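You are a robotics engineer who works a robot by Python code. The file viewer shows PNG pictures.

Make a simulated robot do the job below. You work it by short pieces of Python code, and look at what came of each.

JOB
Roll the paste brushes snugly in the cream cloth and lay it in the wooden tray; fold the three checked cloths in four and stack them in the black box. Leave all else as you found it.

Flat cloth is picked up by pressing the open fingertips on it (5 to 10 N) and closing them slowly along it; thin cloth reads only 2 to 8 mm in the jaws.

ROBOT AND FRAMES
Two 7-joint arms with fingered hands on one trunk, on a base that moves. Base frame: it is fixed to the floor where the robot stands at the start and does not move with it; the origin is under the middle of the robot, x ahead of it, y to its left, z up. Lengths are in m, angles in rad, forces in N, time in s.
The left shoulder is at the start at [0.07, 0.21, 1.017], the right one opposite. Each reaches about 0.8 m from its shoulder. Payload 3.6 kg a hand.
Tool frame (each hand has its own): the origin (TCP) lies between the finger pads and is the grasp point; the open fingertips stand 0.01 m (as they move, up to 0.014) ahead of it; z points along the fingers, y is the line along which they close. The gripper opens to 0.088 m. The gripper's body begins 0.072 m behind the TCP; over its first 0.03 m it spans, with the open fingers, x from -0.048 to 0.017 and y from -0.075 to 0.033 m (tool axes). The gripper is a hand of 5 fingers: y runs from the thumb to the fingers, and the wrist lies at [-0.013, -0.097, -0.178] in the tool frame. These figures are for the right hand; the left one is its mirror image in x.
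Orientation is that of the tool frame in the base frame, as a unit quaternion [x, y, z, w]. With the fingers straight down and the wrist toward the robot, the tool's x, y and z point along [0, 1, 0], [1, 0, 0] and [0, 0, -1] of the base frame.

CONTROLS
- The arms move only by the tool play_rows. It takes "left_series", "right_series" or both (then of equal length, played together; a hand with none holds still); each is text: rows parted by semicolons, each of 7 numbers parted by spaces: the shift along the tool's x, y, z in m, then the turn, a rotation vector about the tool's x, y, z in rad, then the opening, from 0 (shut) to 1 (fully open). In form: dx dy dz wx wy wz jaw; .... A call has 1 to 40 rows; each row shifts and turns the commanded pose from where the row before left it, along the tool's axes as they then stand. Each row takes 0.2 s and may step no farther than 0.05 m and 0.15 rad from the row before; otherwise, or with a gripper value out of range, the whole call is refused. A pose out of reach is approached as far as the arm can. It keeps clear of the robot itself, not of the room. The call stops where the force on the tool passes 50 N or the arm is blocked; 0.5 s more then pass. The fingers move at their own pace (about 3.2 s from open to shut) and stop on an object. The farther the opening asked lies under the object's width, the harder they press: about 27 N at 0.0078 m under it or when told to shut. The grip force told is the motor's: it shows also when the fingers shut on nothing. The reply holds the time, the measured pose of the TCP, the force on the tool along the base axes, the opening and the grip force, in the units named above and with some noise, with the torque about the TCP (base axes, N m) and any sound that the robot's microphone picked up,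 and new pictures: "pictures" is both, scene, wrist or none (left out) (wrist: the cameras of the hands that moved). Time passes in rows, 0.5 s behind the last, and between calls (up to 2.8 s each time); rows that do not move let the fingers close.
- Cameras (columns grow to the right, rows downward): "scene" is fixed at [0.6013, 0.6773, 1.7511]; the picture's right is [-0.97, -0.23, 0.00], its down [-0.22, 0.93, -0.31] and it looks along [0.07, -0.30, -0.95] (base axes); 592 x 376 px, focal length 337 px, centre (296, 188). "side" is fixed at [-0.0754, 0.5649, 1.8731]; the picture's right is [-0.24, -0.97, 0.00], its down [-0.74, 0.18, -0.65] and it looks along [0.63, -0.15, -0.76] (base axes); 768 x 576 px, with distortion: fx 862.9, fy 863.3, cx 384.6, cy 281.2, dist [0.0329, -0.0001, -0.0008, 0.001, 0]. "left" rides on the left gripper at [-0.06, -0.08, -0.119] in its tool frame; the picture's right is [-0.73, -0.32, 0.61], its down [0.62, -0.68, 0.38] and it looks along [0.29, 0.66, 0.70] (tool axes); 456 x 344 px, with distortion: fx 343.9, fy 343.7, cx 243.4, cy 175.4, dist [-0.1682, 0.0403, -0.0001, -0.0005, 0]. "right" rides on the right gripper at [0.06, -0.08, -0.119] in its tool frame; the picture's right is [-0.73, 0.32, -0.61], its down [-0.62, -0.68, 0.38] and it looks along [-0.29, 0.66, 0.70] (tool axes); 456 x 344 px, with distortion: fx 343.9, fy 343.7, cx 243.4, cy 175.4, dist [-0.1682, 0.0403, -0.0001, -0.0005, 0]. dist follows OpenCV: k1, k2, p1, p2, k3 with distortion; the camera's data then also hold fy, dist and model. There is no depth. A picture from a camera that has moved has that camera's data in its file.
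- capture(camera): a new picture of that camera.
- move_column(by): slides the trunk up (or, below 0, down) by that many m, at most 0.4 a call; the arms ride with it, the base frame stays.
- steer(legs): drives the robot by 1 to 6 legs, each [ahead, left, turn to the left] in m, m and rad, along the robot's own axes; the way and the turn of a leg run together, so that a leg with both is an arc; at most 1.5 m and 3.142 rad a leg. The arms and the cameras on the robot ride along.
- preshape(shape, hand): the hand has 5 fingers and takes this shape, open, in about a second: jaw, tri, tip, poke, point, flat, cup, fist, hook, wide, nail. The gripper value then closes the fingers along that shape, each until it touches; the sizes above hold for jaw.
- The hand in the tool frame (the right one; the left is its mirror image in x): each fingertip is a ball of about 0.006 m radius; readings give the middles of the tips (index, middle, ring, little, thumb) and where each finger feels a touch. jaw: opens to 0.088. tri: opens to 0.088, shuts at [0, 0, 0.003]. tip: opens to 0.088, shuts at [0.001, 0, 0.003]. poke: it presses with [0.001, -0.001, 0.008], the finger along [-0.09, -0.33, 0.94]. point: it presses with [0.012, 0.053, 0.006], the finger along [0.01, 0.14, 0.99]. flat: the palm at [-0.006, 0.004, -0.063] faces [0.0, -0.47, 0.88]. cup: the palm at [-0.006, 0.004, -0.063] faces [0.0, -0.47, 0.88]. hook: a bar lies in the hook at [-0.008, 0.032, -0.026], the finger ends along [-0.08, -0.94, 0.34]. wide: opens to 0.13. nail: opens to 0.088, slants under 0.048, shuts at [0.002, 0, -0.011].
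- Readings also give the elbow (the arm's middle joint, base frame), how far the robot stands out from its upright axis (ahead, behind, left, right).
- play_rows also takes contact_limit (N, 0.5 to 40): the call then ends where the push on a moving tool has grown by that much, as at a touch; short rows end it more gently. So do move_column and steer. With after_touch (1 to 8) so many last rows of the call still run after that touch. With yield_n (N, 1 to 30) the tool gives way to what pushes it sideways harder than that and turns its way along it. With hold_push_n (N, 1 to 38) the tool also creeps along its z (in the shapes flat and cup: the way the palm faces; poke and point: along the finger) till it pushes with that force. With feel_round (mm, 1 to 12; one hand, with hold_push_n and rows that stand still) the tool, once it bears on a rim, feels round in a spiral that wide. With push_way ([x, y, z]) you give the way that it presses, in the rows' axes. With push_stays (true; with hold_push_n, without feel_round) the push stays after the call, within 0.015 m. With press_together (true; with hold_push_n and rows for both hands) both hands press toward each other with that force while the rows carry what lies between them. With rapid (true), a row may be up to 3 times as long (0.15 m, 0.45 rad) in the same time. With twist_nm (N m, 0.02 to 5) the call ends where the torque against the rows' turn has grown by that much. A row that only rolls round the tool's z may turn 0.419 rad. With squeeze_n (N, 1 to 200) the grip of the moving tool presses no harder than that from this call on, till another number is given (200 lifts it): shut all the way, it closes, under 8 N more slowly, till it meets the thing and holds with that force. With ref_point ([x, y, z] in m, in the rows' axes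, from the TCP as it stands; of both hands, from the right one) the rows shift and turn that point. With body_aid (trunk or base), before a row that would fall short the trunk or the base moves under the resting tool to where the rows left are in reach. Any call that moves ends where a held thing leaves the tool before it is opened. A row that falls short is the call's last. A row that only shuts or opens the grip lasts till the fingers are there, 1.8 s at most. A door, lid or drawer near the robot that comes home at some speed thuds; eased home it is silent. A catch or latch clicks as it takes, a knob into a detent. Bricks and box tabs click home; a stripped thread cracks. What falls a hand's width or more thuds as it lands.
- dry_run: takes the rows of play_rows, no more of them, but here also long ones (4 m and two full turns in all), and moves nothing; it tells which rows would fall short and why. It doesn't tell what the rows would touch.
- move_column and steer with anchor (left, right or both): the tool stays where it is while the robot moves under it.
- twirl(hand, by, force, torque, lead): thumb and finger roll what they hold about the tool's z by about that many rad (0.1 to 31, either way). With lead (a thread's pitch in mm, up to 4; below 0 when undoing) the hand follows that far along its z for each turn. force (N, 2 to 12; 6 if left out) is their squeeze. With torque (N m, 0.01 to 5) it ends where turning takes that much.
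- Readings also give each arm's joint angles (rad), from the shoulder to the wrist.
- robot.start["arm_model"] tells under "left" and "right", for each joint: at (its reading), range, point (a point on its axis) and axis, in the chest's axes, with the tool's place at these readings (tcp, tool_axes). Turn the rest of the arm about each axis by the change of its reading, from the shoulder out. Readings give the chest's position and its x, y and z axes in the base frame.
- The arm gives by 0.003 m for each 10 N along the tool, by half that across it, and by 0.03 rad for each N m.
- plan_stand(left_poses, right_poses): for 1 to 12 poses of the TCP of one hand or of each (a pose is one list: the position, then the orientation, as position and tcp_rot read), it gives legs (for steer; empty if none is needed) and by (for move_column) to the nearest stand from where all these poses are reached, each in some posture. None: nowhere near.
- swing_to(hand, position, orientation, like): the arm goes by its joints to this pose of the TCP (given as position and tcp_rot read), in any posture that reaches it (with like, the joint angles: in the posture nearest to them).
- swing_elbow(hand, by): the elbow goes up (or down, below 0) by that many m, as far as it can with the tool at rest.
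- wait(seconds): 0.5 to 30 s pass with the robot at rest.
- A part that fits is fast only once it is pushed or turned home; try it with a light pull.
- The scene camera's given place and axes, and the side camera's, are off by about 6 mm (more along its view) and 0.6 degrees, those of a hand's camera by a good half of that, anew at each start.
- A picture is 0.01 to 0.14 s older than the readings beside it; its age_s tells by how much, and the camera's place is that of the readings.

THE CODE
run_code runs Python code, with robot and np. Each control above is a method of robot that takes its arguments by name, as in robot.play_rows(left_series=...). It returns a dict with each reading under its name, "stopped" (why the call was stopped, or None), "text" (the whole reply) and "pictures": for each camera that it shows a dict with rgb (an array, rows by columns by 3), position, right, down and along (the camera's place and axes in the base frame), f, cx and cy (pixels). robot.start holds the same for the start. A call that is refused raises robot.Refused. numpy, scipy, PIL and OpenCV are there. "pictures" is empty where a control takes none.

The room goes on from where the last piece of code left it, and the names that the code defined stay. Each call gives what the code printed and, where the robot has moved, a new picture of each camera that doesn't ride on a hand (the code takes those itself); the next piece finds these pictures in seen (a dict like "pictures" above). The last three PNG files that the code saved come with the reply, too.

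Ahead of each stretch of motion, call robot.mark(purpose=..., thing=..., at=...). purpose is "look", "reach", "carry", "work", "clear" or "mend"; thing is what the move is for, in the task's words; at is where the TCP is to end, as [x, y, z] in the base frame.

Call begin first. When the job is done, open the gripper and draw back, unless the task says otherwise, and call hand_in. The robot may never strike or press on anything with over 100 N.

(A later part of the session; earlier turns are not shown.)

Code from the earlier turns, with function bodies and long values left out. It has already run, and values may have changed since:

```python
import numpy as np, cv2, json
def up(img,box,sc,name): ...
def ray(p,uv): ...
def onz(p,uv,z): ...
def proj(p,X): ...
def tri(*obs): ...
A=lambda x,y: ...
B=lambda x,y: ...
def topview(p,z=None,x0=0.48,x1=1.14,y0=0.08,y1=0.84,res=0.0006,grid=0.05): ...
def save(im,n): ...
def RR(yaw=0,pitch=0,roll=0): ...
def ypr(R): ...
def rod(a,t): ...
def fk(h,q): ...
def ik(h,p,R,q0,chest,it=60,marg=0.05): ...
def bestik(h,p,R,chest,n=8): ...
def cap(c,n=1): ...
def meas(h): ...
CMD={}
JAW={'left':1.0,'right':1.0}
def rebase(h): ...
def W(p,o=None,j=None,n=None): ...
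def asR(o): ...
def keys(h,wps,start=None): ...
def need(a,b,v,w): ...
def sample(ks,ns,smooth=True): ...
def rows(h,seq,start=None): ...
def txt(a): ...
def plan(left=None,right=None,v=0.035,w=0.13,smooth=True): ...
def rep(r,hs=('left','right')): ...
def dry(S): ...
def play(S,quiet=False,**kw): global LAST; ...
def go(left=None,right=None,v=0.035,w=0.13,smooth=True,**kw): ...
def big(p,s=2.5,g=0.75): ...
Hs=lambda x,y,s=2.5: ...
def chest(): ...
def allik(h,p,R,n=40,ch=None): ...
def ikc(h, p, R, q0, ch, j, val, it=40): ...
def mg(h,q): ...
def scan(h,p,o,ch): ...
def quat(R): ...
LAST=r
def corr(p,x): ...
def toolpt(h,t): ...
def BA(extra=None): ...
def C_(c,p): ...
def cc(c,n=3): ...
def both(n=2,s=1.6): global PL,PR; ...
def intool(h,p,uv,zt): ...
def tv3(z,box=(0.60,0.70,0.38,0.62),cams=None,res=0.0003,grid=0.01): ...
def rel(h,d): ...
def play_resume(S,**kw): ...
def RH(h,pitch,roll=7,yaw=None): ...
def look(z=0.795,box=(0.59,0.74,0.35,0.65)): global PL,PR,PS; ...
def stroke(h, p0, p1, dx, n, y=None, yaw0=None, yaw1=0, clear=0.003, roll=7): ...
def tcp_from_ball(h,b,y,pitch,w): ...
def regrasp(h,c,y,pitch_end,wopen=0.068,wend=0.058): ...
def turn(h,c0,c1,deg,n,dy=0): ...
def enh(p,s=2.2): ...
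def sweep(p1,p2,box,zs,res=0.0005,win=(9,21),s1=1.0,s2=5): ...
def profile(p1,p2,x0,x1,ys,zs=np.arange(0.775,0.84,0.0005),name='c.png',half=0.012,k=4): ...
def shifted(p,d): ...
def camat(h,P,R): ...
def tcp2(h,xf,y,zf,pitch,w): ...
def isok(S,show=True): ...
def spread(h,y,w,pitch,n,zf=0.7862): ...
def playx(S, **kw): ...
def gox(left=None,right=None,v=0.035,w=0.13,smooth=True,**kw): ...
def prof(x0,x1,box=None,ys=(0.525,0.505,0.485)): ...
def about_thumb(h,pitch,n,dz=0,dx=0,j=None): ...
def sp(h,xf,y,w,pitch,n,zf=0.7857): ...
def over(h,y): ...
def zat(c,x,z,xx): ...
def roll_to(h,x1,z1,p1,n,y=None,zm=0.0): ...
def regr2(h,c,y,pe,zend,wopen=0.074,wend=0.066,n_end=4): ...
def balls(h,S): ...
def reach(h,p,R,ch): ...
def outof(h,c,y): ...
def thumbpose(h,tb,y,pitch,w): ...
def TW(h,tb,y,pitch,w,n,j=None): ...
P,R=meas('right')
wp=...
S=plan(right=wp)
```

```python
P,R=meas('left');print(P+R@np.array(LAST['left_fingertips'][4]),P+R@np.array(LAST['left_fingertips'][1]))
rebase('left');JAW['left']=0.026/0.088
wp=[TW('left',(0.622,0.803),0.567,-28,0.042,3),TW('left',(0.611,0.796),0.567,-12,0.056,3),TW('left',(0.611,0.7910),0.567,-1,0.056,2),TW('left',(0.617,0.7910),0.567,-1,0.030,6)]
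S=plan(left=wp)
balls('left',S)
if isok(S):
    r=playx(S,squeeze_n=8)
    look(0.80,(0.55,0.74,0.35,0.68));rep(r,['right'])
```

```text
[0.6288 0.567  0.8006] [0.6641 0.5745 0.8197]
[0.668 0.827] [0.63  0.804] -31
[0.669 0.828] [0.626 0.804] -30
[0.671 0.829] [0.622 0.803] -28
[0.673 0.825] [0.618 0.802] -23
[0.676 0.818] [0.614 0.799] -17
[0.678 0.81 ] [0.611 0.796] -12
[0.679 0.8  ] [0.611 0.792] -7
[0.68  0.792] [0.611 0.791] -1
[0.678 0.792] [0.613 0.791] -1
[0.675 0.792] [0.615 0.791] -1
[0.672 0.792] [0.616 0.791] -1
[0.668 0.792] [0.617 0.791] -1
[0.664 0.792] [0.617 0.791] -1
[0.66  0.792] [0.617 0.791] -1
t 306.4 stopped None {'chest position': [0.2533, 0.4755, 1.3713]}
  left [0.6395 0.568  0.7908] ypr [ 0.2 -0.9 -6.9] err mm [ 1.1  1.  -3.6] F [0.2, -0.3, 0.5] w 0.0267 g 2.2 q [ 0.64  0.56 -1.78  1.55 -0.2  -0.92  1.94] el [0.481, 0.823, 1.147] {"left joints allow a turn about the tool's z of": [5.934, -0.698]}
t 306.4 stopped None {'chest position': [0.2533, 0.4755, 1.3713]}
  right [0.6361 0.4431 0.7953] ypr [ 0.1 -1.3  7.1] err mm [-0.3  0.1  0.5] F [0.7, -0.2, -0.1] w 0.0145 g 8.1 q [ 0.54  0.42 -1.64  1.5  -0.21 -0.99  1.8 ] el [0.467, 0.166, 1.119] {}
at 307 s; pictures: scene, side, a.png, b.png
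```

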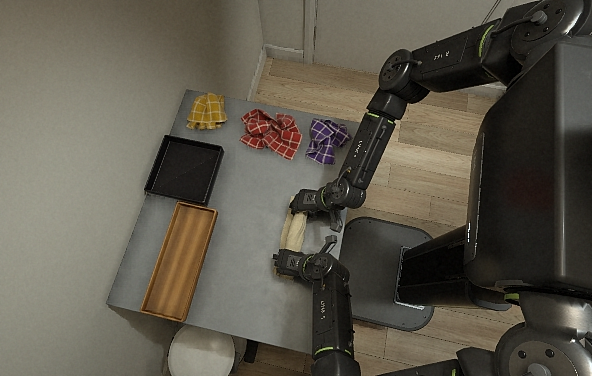

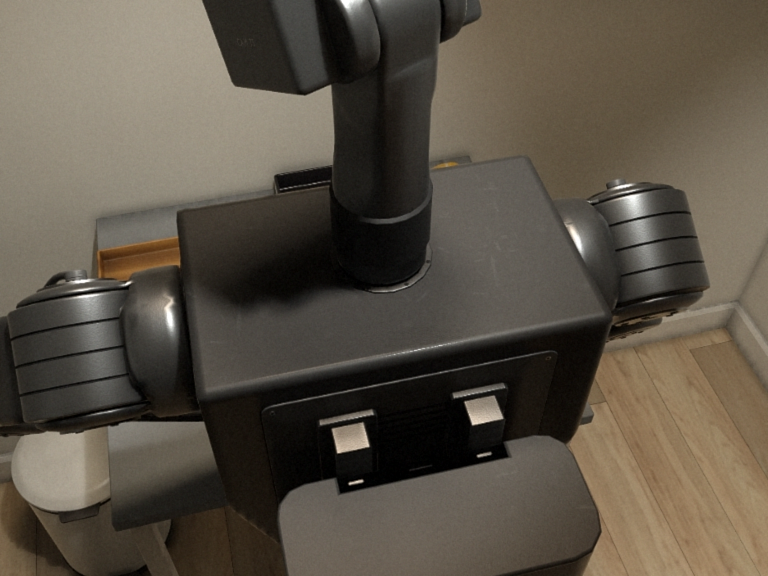

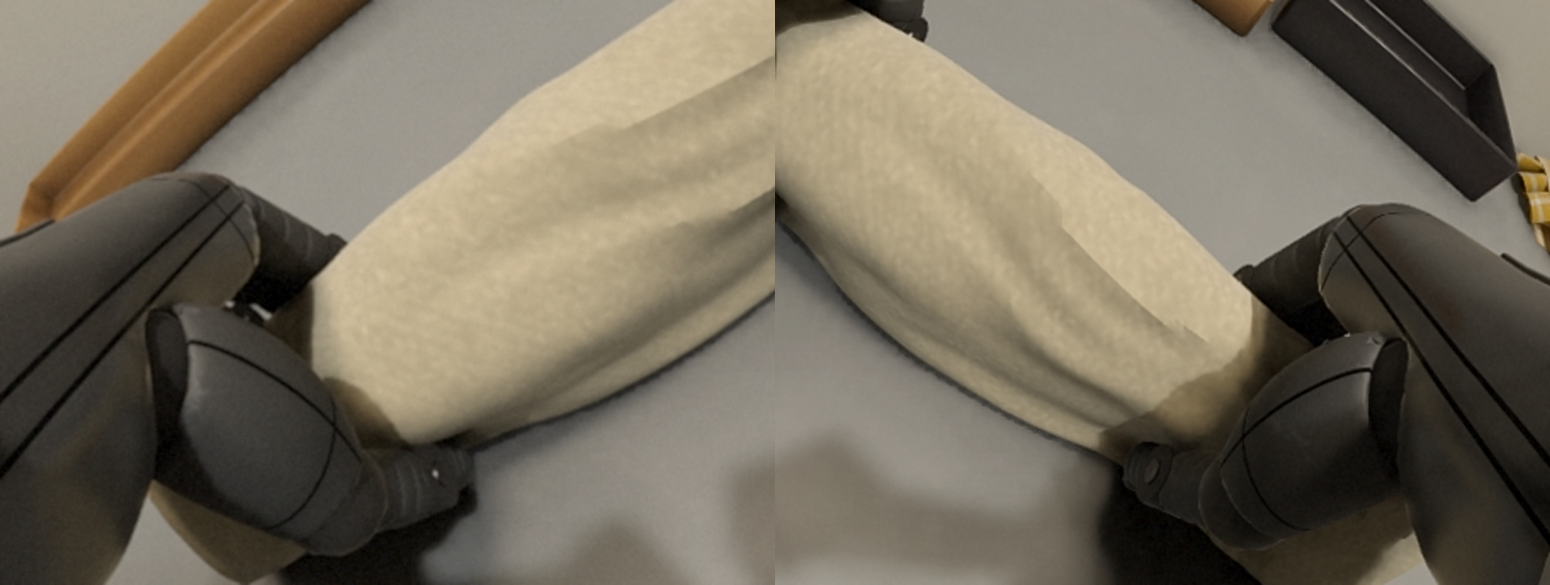

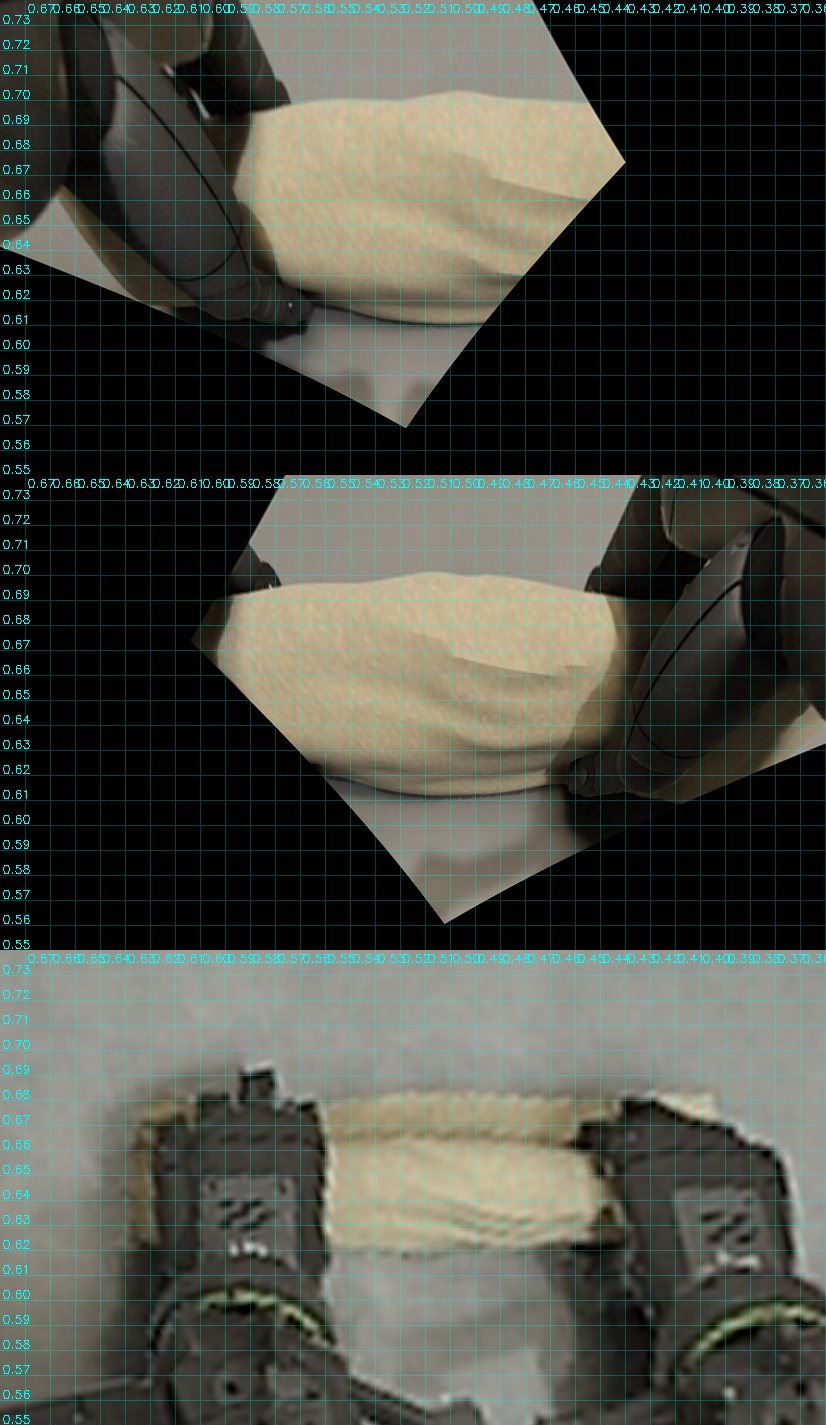

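```python
rebase('left');JAW['left']=0.030/0.088;JAW['right']=0.016/0.088
L=[W((0.641,0.567,0.7945),RH('left',-1,7,0),0.034/0.088,3),W(None,None,0.034/0.088,3)]
Rr=[W((0.641,0.443,0.7945),RH('right',-1,7,0),0.034/0.088,3),W(None,None,0.034/0.088,3)]
S=plan(L,Rr,smooth=False)
for h in S:S[h]+=[(S[h][-1][0],S[h][-1][1],0.016/0.088)]*5
r=playx(S,squeeze_n=5)
look(0.80,(0.55,0.74,0.35,0.68));print(r['left_fingertips'],r['right_fingertips'])
```

```text
t 310.8 stopped None {'chest position': [0.2536, 0.4756, 1.3712]}
  left [0.6409 0.5664 0.7941] ypr [ 0.1 -0.9 -6.9] err mm [-0.1 -0.6 -0.4] F [0.1, 0.0, 0.0] w 0.0141 g 1.2 q [ 0.64  0.56 -1.78  1.56 -0.19 -0.93  1.93] el [0.482, 0.824, 1.148] {'left_mean force': [-0.16, -0.15, -0.27], "left joints allow a turn about the tool's z of": [5.934, -0.698]}
  right [0.6407 0.4428 0.7946] ypr [ 0.1 -1.3  7.1] err mm [-0.3 -0.2  0.1] F [0.5, -0.3, -0.1] w 0.0143 g 0.7 q [ 0.54  0.41 -1.64  1.48 -0.2  -0.98  1.8 ] el [0.468, 0.167, 1.119] {'right_mean force': [0.41, 0.1, 0.04], "right joints allow a turn about the tool's z of": [0.698, -5.934]}
[[-0.0049, 0.0117, 0.0031], [0.0094, 0.0131, 0.0031], [0.0233, 0.0101, 0.0008], [0.0357, 0.0104, -0.0111], [0.0001, -0.0157, 0.0034]] [[0.0055, 0.0135, 0.0035], [-0.0102, 0.0122, 0.0035], [-0.0231, 0.0104, 0.0012], [-0.0349, 0.0092, -0.0098], [0.0005, -0.0153, 0.0028]]
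at 311 s; pictures: scene, side, a.png, b.png
```

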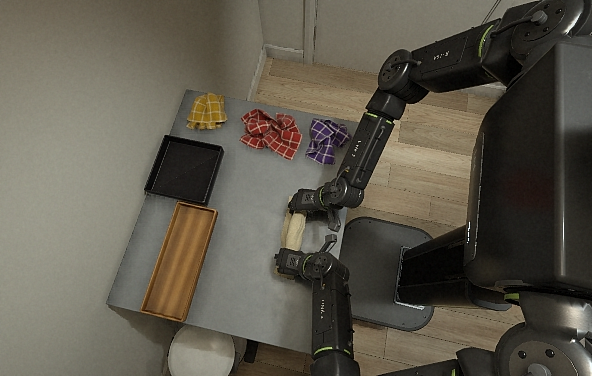

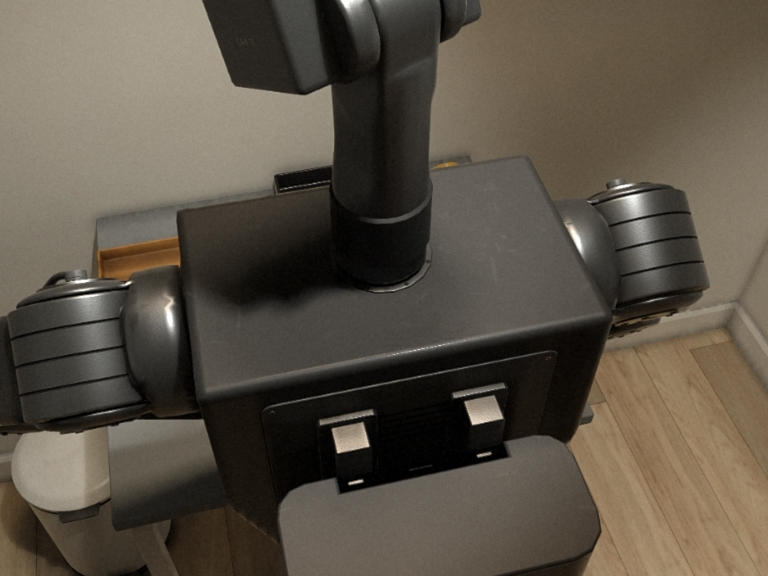

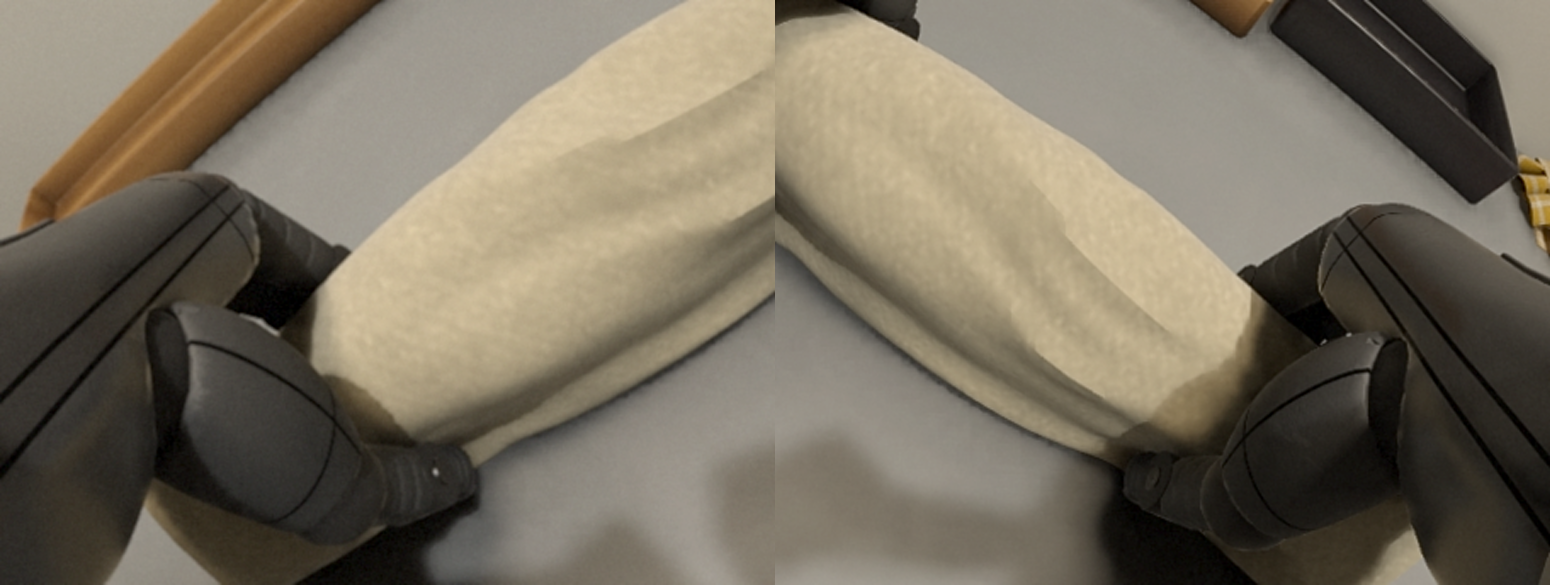

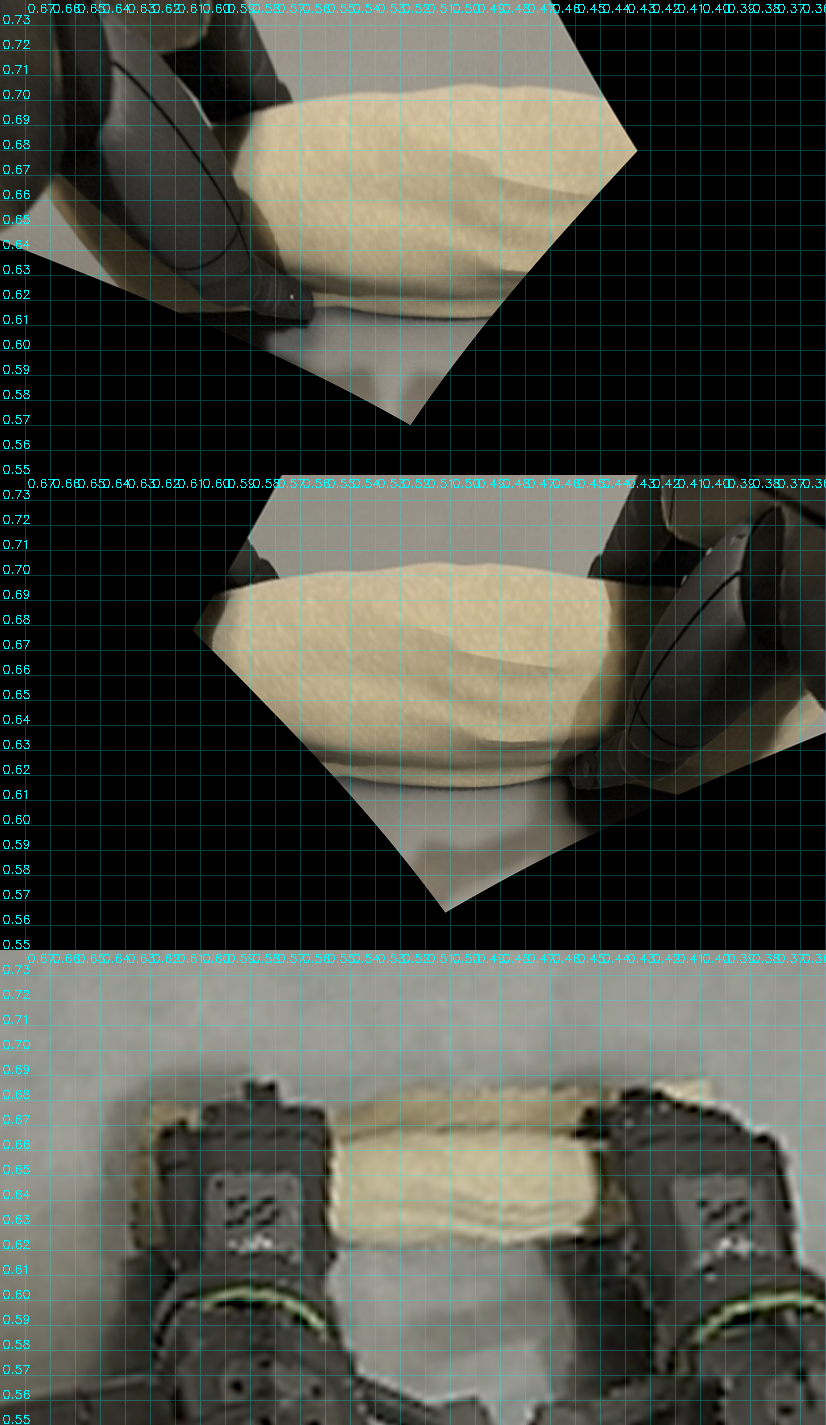

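```python
def FW(h,fb,y,pitch,w,n,j=None):
    p,Q=tcp_from_ball(h,fb,y,pitch,w);return W(p,Q,w/0.088 if j is None else j,n)
L=[W(None,None,0.05,3),W(None,None,0.05,2),W(None,None,0.05,9)]
Rr=[FW('right',(0.662,0.7885),0.443,5,0.028,3),FW('right',(0.664,0.7852),0.443,6,0.038,2),FW('right',(0.692,0.7852),0.443,5,0.074,9)]
S=plan(L,Rr,smooth=False);S['left']=[(p,R,0.05) for p,R,j in S['left']]
balls('right',S)
if isok(S):
    r=playx(S,squeeze_n=8)
    look(0.80,(0.55,0.74,0.35,0.68))
```

```text
[0.658 0.791] [0.625 0.792] 1
[0.66 0.79] [0.623 0.792] 3
[0.662 0.79 ] [0.621 0.793] 5
[0.663 0.788] [0.617 0.792] 6
[0.664 0.786] [0.613 0.792] 6
[0.667 0.786] [0.613 0.792] 6
[0.67  0.786] [0.612 0.792] 6
[0.673 0.786] [0.611 0.792] 6
[0.677 0.786] [0.61  0.793] 6
[0.68  0.786] [0.609 0.793] 5
[0.683 0.786] [0.608 0.793] 5
[0.686 0.786] [0.607 0.793] 5
[0.689 0.786] [0.606 0.794] 5
[0.692 0.786] [0.605 0.794] 5
t 314.4 stopped None {'chest position': [0.2529, 0.4757, 1.3713]}
  left [0.6407 0.5662 0.7941] ypr [ 0.2 -0.9 -6.9] err mm [-0.3 -0.8 -0.4] F [0.4, -1.2, -0.1] w 0.0126 g 7.9 q [ 0.64  0.56 -1.78  1.56 -0.19 -0.93  1.93] el [0.482, 0.823, 1.147] {'left_touch': [[-0.0057, 0.007, 0.0021], None, None, None, None], "left joints allow a turn about the tool's z of": [4.712, -0.698]}
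  right [0.6482 0.4439 0.7953] ypr [0.4 4.7 7. ] err mm [-0.8  0.9  2.2] F [-1.2, 1.6, 4.2] w 0.0779 g 0.1 q [ 0.59  0.4  -1.62  1.46 -0.   -0.95  1.68] el [0.481, 0.171, 1.126] {'right_touch': [None, [-0.0132, 0.0492, 0.0103], None, None, None], "right joints allow a turn about the tool's z of": [0.698, -2.269]}
at 314 s; pictures: scene, side, a.png, b.png
```

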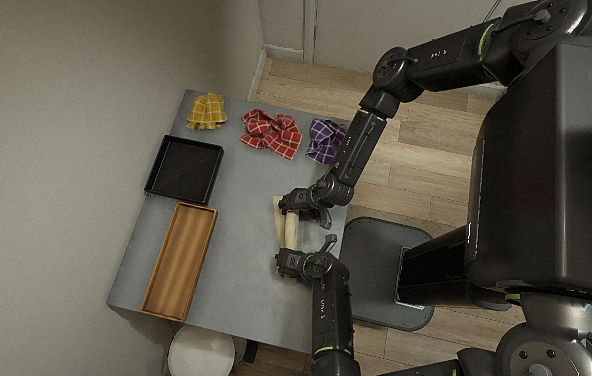

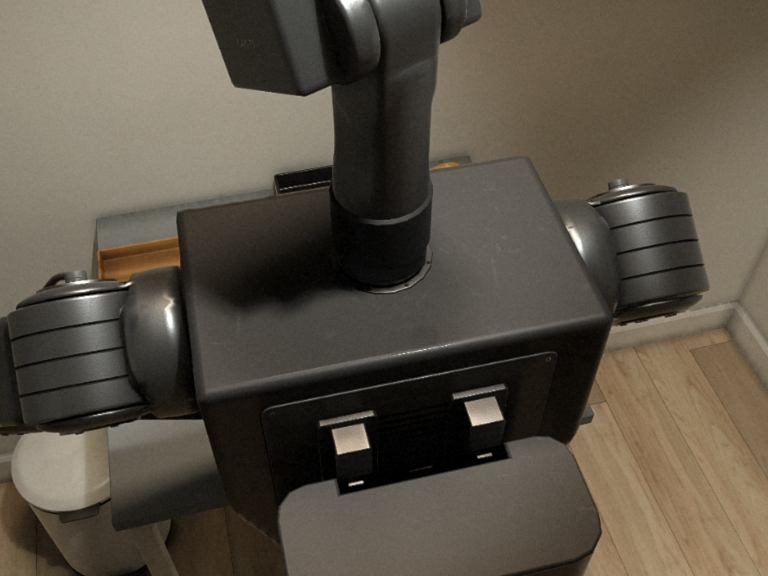

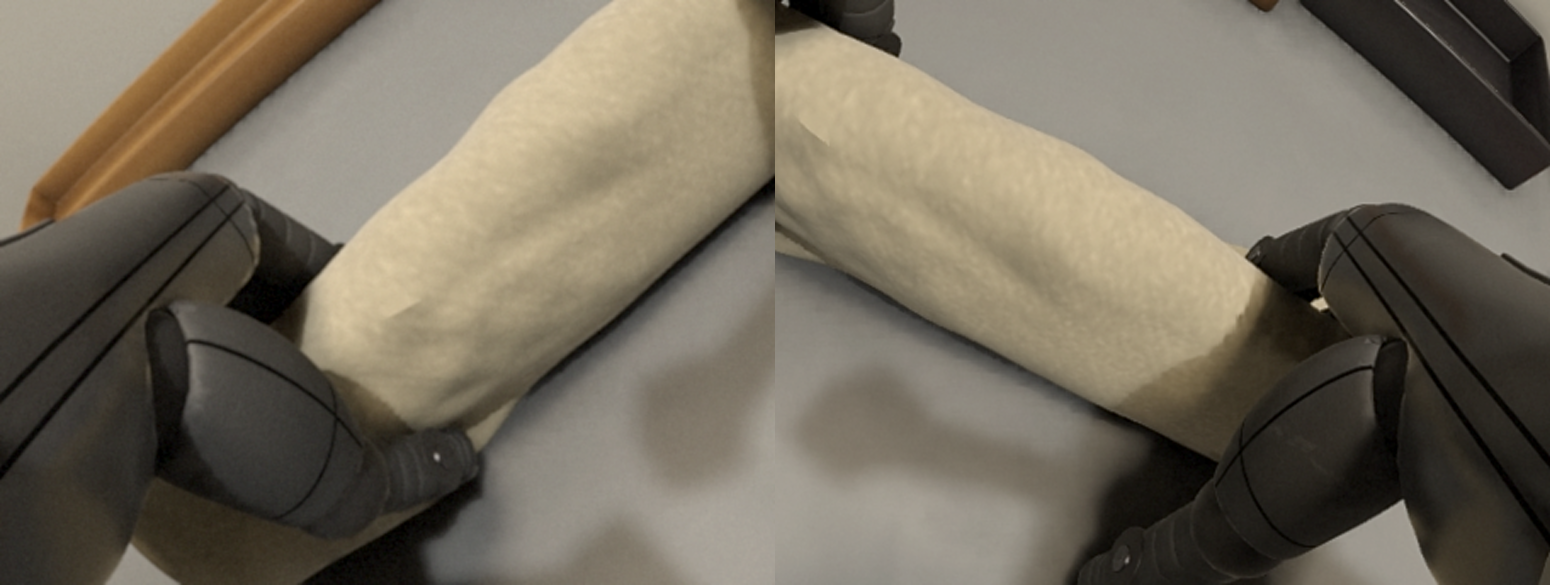

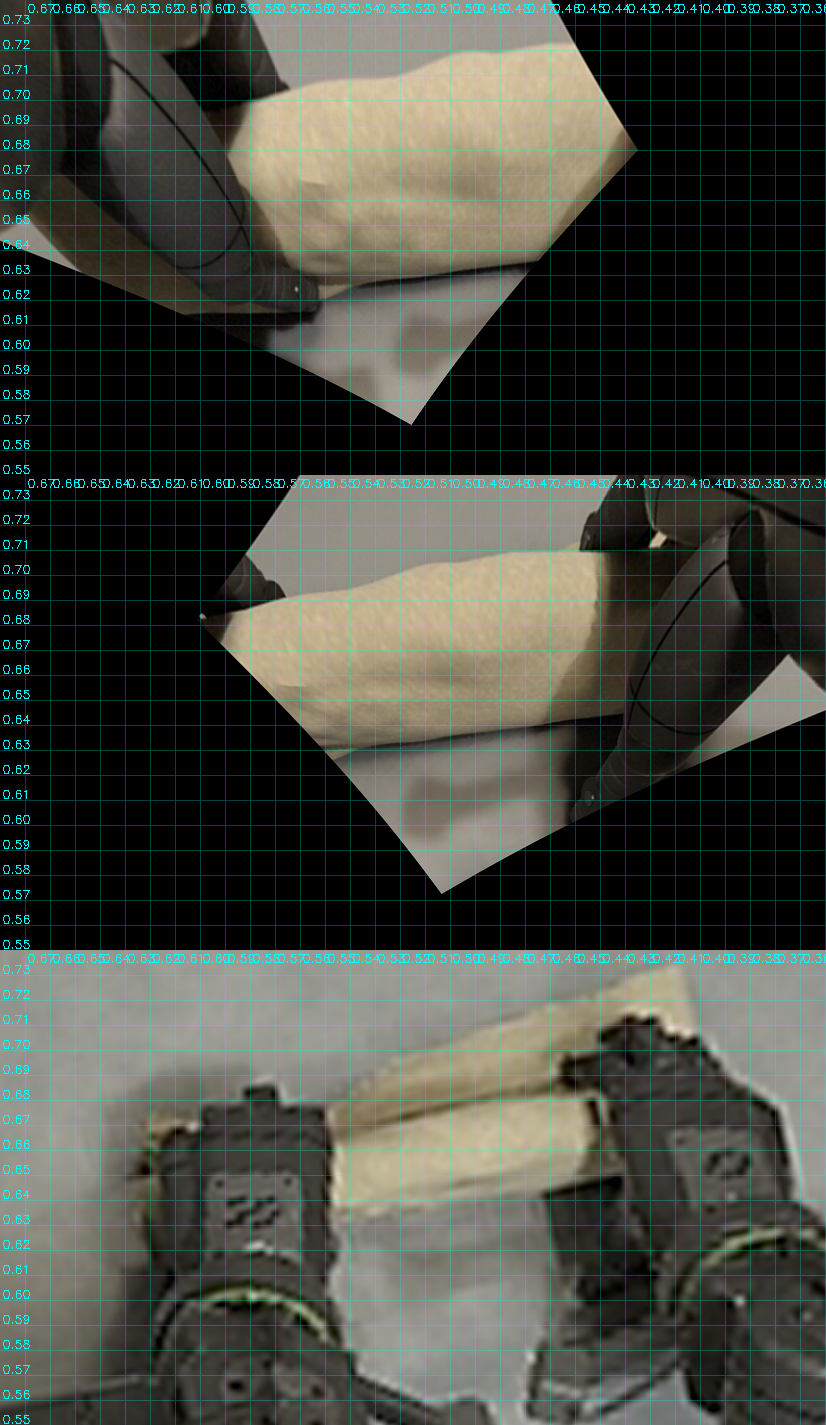

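```python
P=CMD['right'][0]
Rr=[W(P+[0.003,0,0.008],None,None,1),W((0.662,0.443,0.838),RH('right',5,7,0),0.066/0.088,3),W((0.695,0.443,0.846),RH('right',12,7,0),0.036/0.088,5),
    FW('right',(0.722,0.815),0.443,20,0.012,4),FW('right',(0.718,0.7895),0.443,20,0.009,3),FW('right',(0.718,0.7853),0.443,19,0.009,2),FW('right',(0.718,0.7853),0.443,11,0.024,4),FW('right',(0.718,0.7853),0.443,7,0.040,4)]
S=plan(right=Rr)
balls('right',S)
if isok(S):
    r=playx(S)
    look(0.80,(0.55,0.76,0.35,0.68));rep(r,['left'])
```

```text
[0.695 0.794] [0.608 0.802] 5
[0.697 0.807] [0.613 0.815] 5
[0.699 0.823] [0.617 0.83 ] 5
[0.701 0.832] [0.622 0.838] 5
[0.703 0.834] [0.631 0.842] 6
[0.707 0.835] [0.641 0.845] 8
[0.711 0.837] [0.651 0.847] 9
[0.715 0.838] [0.661 0.848] 11
[0.718 0.838] [0.67  0.848] 12
[0.721 0.836] [0.679 0.846] 14
[0.723 0.83 ] [0.687 0.84 ] 16
[0.724 0.823] [0.694 0.833] 18
[0.722 0.816] [0.699 0.825] 20
[0.721 0.807] [0.699 0.815] 20
[0.72  0.797] [0.698 0.805] 20
[0.718 0.791] [0.698 0.798] 20
[0.718 0.788] [0.698 0.795] 20
[0.718 0.786] [0.698 0.793] 19
[0.719 0.786] [0.695 0.794] 17
[0.719 0.786] [0.691 0.794] 15
[0.719 0.786] [0.686 0.794] 13
[0.718 0.786] [0.682 0.793] 11
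[0.718 0.786] [0.678 0.793] 10
[0.718 0.786] [0.674 0.793] 9
[0.718 0.786] [0.67  0.793] 8
[0.718 0.786] [0.666 0.793] 7
t 320.4 stopped None {'chest position': [0.2536, 0.4757, 1.3719]}
  right [0.692  0.4425 0.794 ] ypr [0.2 6.8 7. ] err mm [-0.2 -0.5  1.4] F [2.2, 1.6, 2.6] w 0.0376 g 5.9 q [ 0.65  0.35 -1.58  1.3   0.15 -0.86  1.56] el [0.5, 0.187, 1.134] {"right joints allow a turn about the tool's z of": [1.396, -1.745]}
t 320.4 stopped None {'chest position': [0.2536, 0.4757, 1.3719]}
  left [0.6408 0.5663 0.794 ] ypr [ 0.1 -1.1 -6.9] err mm [-0.2 -0.7 -0.5] F [0.0, -0.3, 0.1] w 0.0124 g 7.9 q [ 0.64  0.56 -1.78  1.56 -0.19 -0.93  1.93] el [0.482, 0.823, 1.148] {'left_touch': [[-0.0066, 0.0058, 0.0028], None, None, None, None]}
at 321 s; pictures: scene, side, a.png, b.png
```

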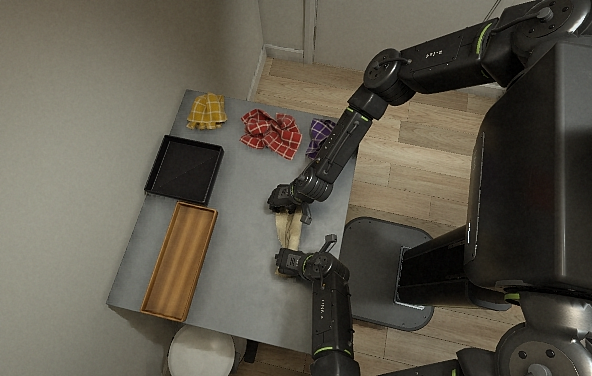

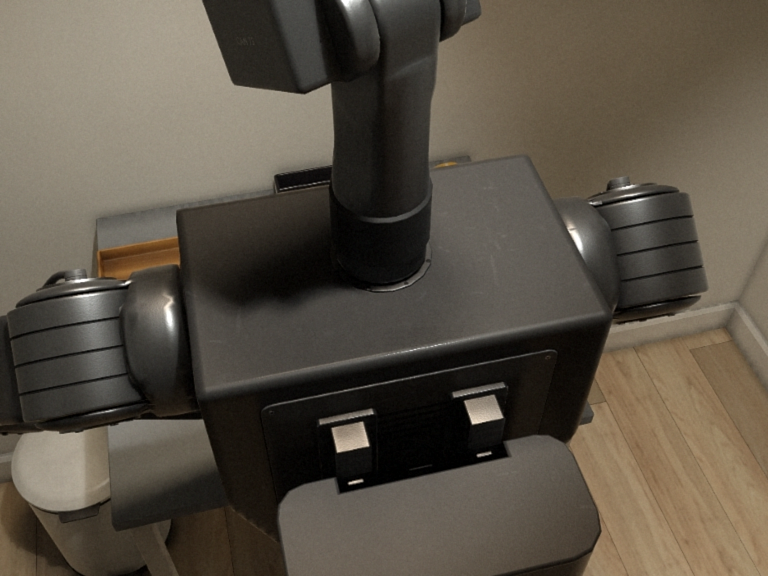

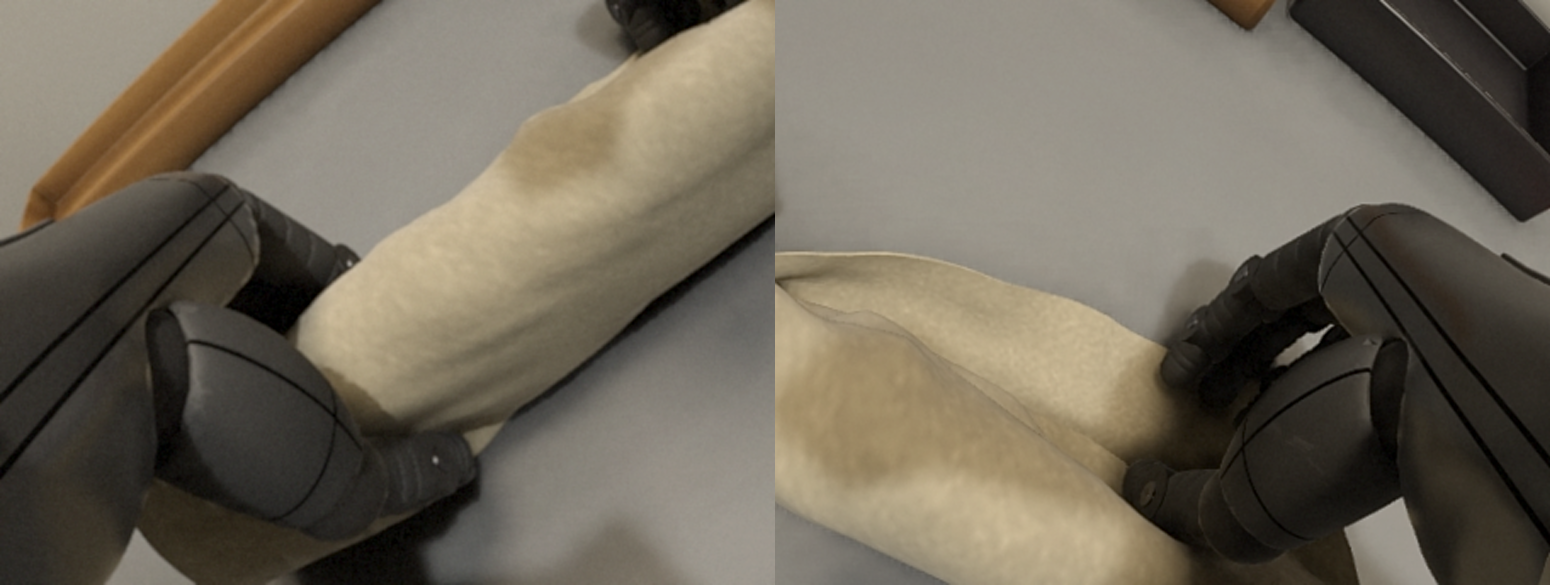

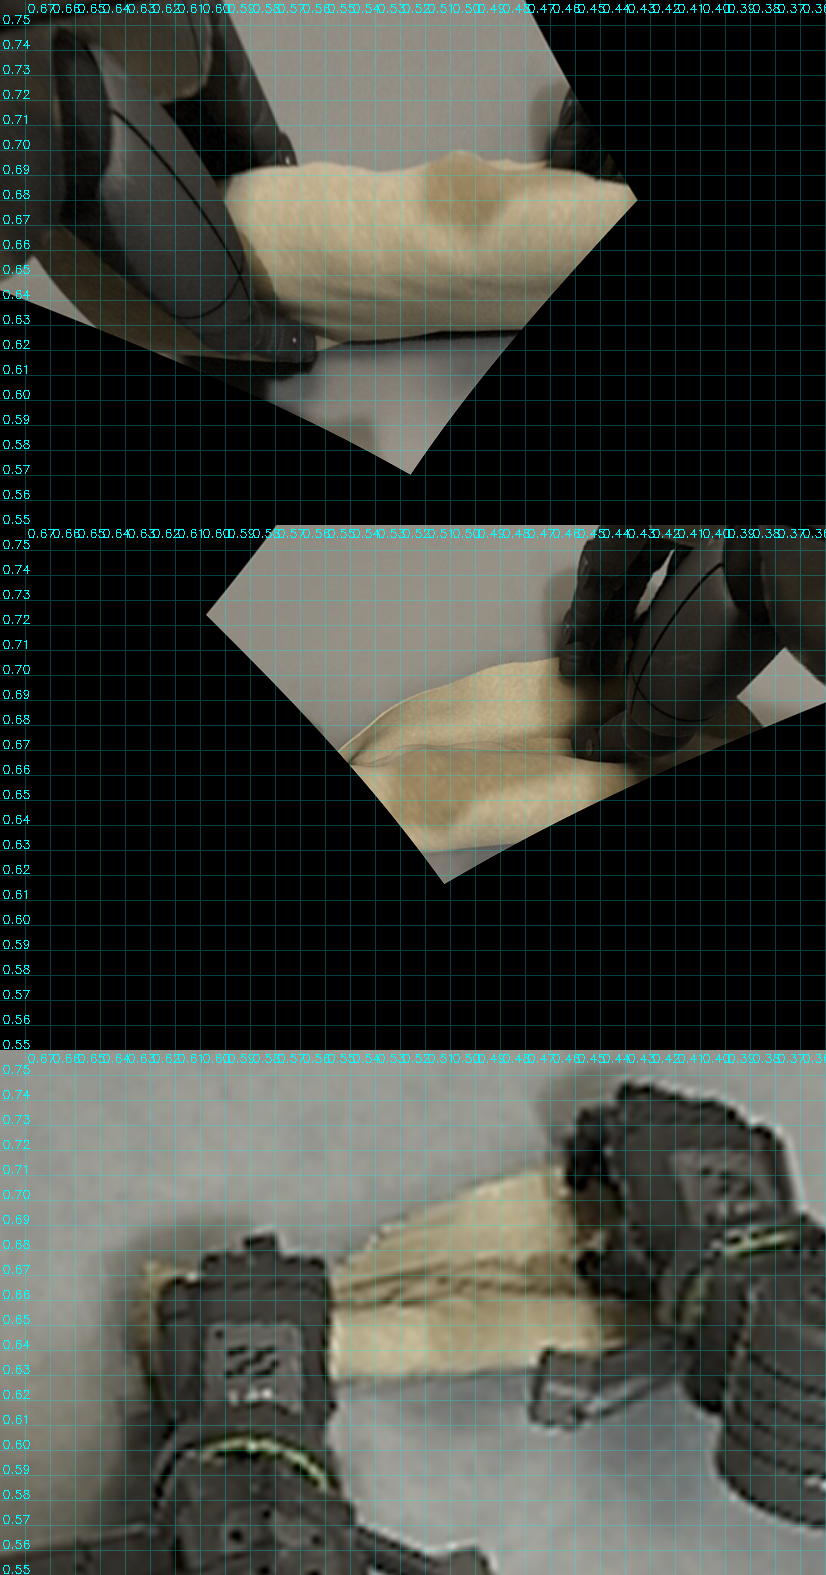

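```python
JAW['left']=0.015/0.088
S=plan(left=[W((0.642,0.567,0.7945),RH('left',2,7,0),0.038/0.088,5)])
r=playx(S)
look(0.80,(0.55,0.76,0.35,0.68));rep(r,['right'])
```

```text
t 322.6 stopped None {'chest position': [0.2539, 0.4757, 1.372]}
  left [0.642  0.567  0.7942] ypr [ 0.2  1.8 -7. ] err mm [ 0.   0.  -0.3] F [-0.4, -0.3, -0.5] w 0.0374 g 0.1 q [ 0.66  0.56 -1.78  1.56 -0.11 -0.91  1.89] el [0.487, 0.824, 1.152] {"left joints allow a turn about the tool's z of": [4.189, -0.873]}
t 322.6 stopped None {'chest position': [0.2539, 0.4757, 1.372]}
  right [0.6916 0.4426 0.7933] ypr [0.2 7.  7. ] err mm [-0.6 -0.4  0.7] F [1.5, 1.1, 0.8] w 0.0267 g 0.4 q [ 0.65  0.34 -1.58  1.3   0.15 -0.86  1.56] el [0.5, 0.187, 1.134] {}
at 323 s; pictures: scene, side, a.png, b.png
```

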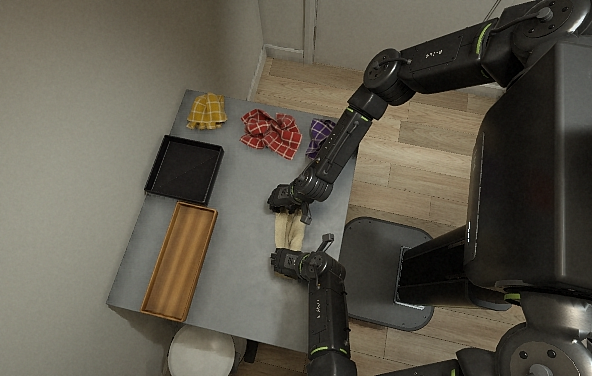

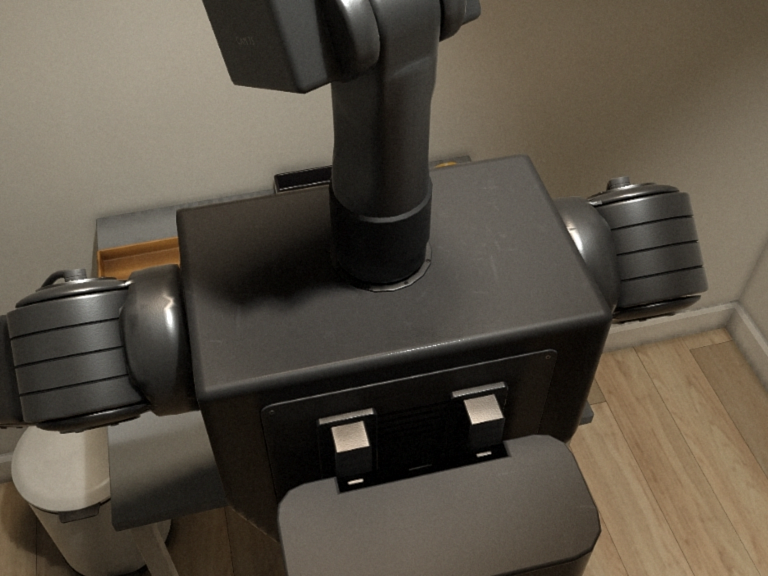

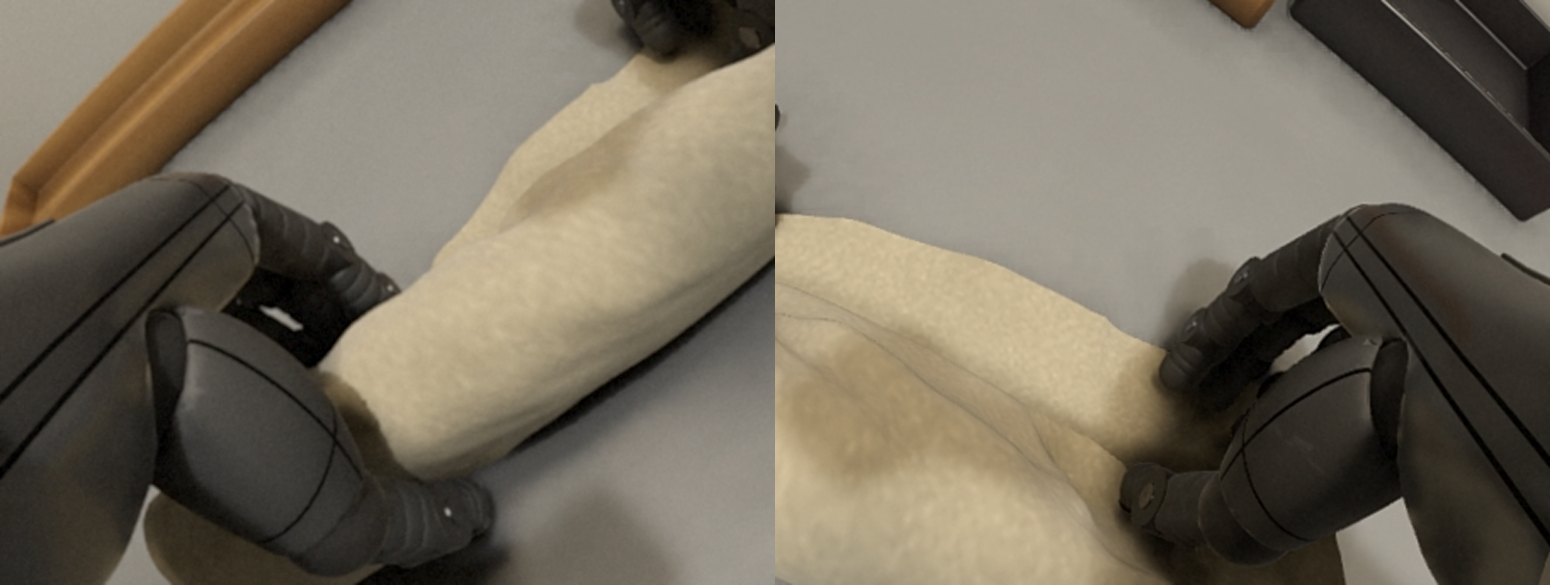

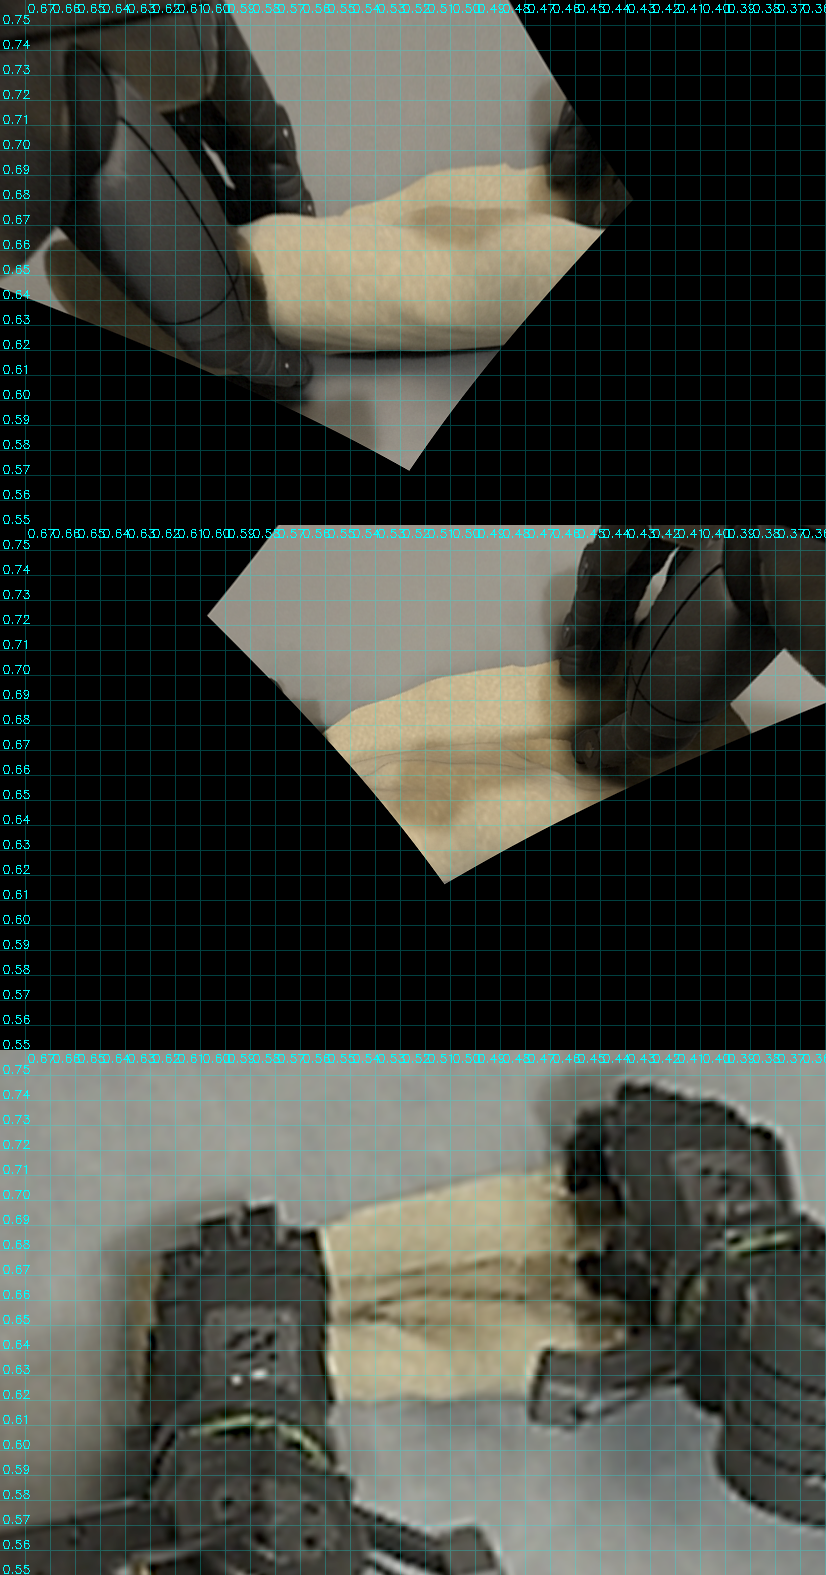

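```python
print(LAST['right_fingertips'])
L=[FW('left',(0.672,0.7885),0.565,6,0.046,2),FW('left',(0.673,0.7850),0.565,6,0.050,2),FW('left',(0.694,0.7850),0.565,5,0.074,6)]
S=plan(left=L,smooth=False)
if isok(S):
    r=playx(S)
    look(0.80,(0.55,0.76,0.35,0.68));rep(r,['right'])
```

```text
[[0.0054, 0.0174, 0.0023], [-0.0088, 0.0203, 0.0024], [-0.0227, 0.0143, -0.0002], [-0.0348, 0.0169, -0.0102], [-0.0006, -0.0198, 0.0024]]
t 325.3 stopped None {'chest position': [0.2528, 0.4754, 1.3722]}
  left [0.6505 0.5646 0.7944] ypr [ 0.1  4.6 -6.7] err mm [-0.5 -0.4  1.5] F [-2.9, -0.9, 6.2] w 0.0754 g 0.1 q [ 0.71  0.54 -1.8   1.52  0.   -0.88  1.84] el [0.499, 0.818, 1.158] {'left_touch': [None, [0.0131, 0.0482, 0.0091], None, None, None], "left joints allow a turn about the tool's z of": [2.443, -0.698]}
t 325.3 stopped None {'chest position': [0.2528, 0.4754, 1.3722]}
  right [0.6913 0.4424 0.7933] ypr [0.2 7.  7. ] err mm [-0.9 -0.6  0.7] F [1.6, 1.4, 0.2] w 0.0267 g 0.5 q [ 0.65  0.34 -1.58  1.3   0.15 -0.86  1.56] el [0.5, 0.188, 1.134] {}
at 325 s; pictures: scene, side, a.png, b.png
```

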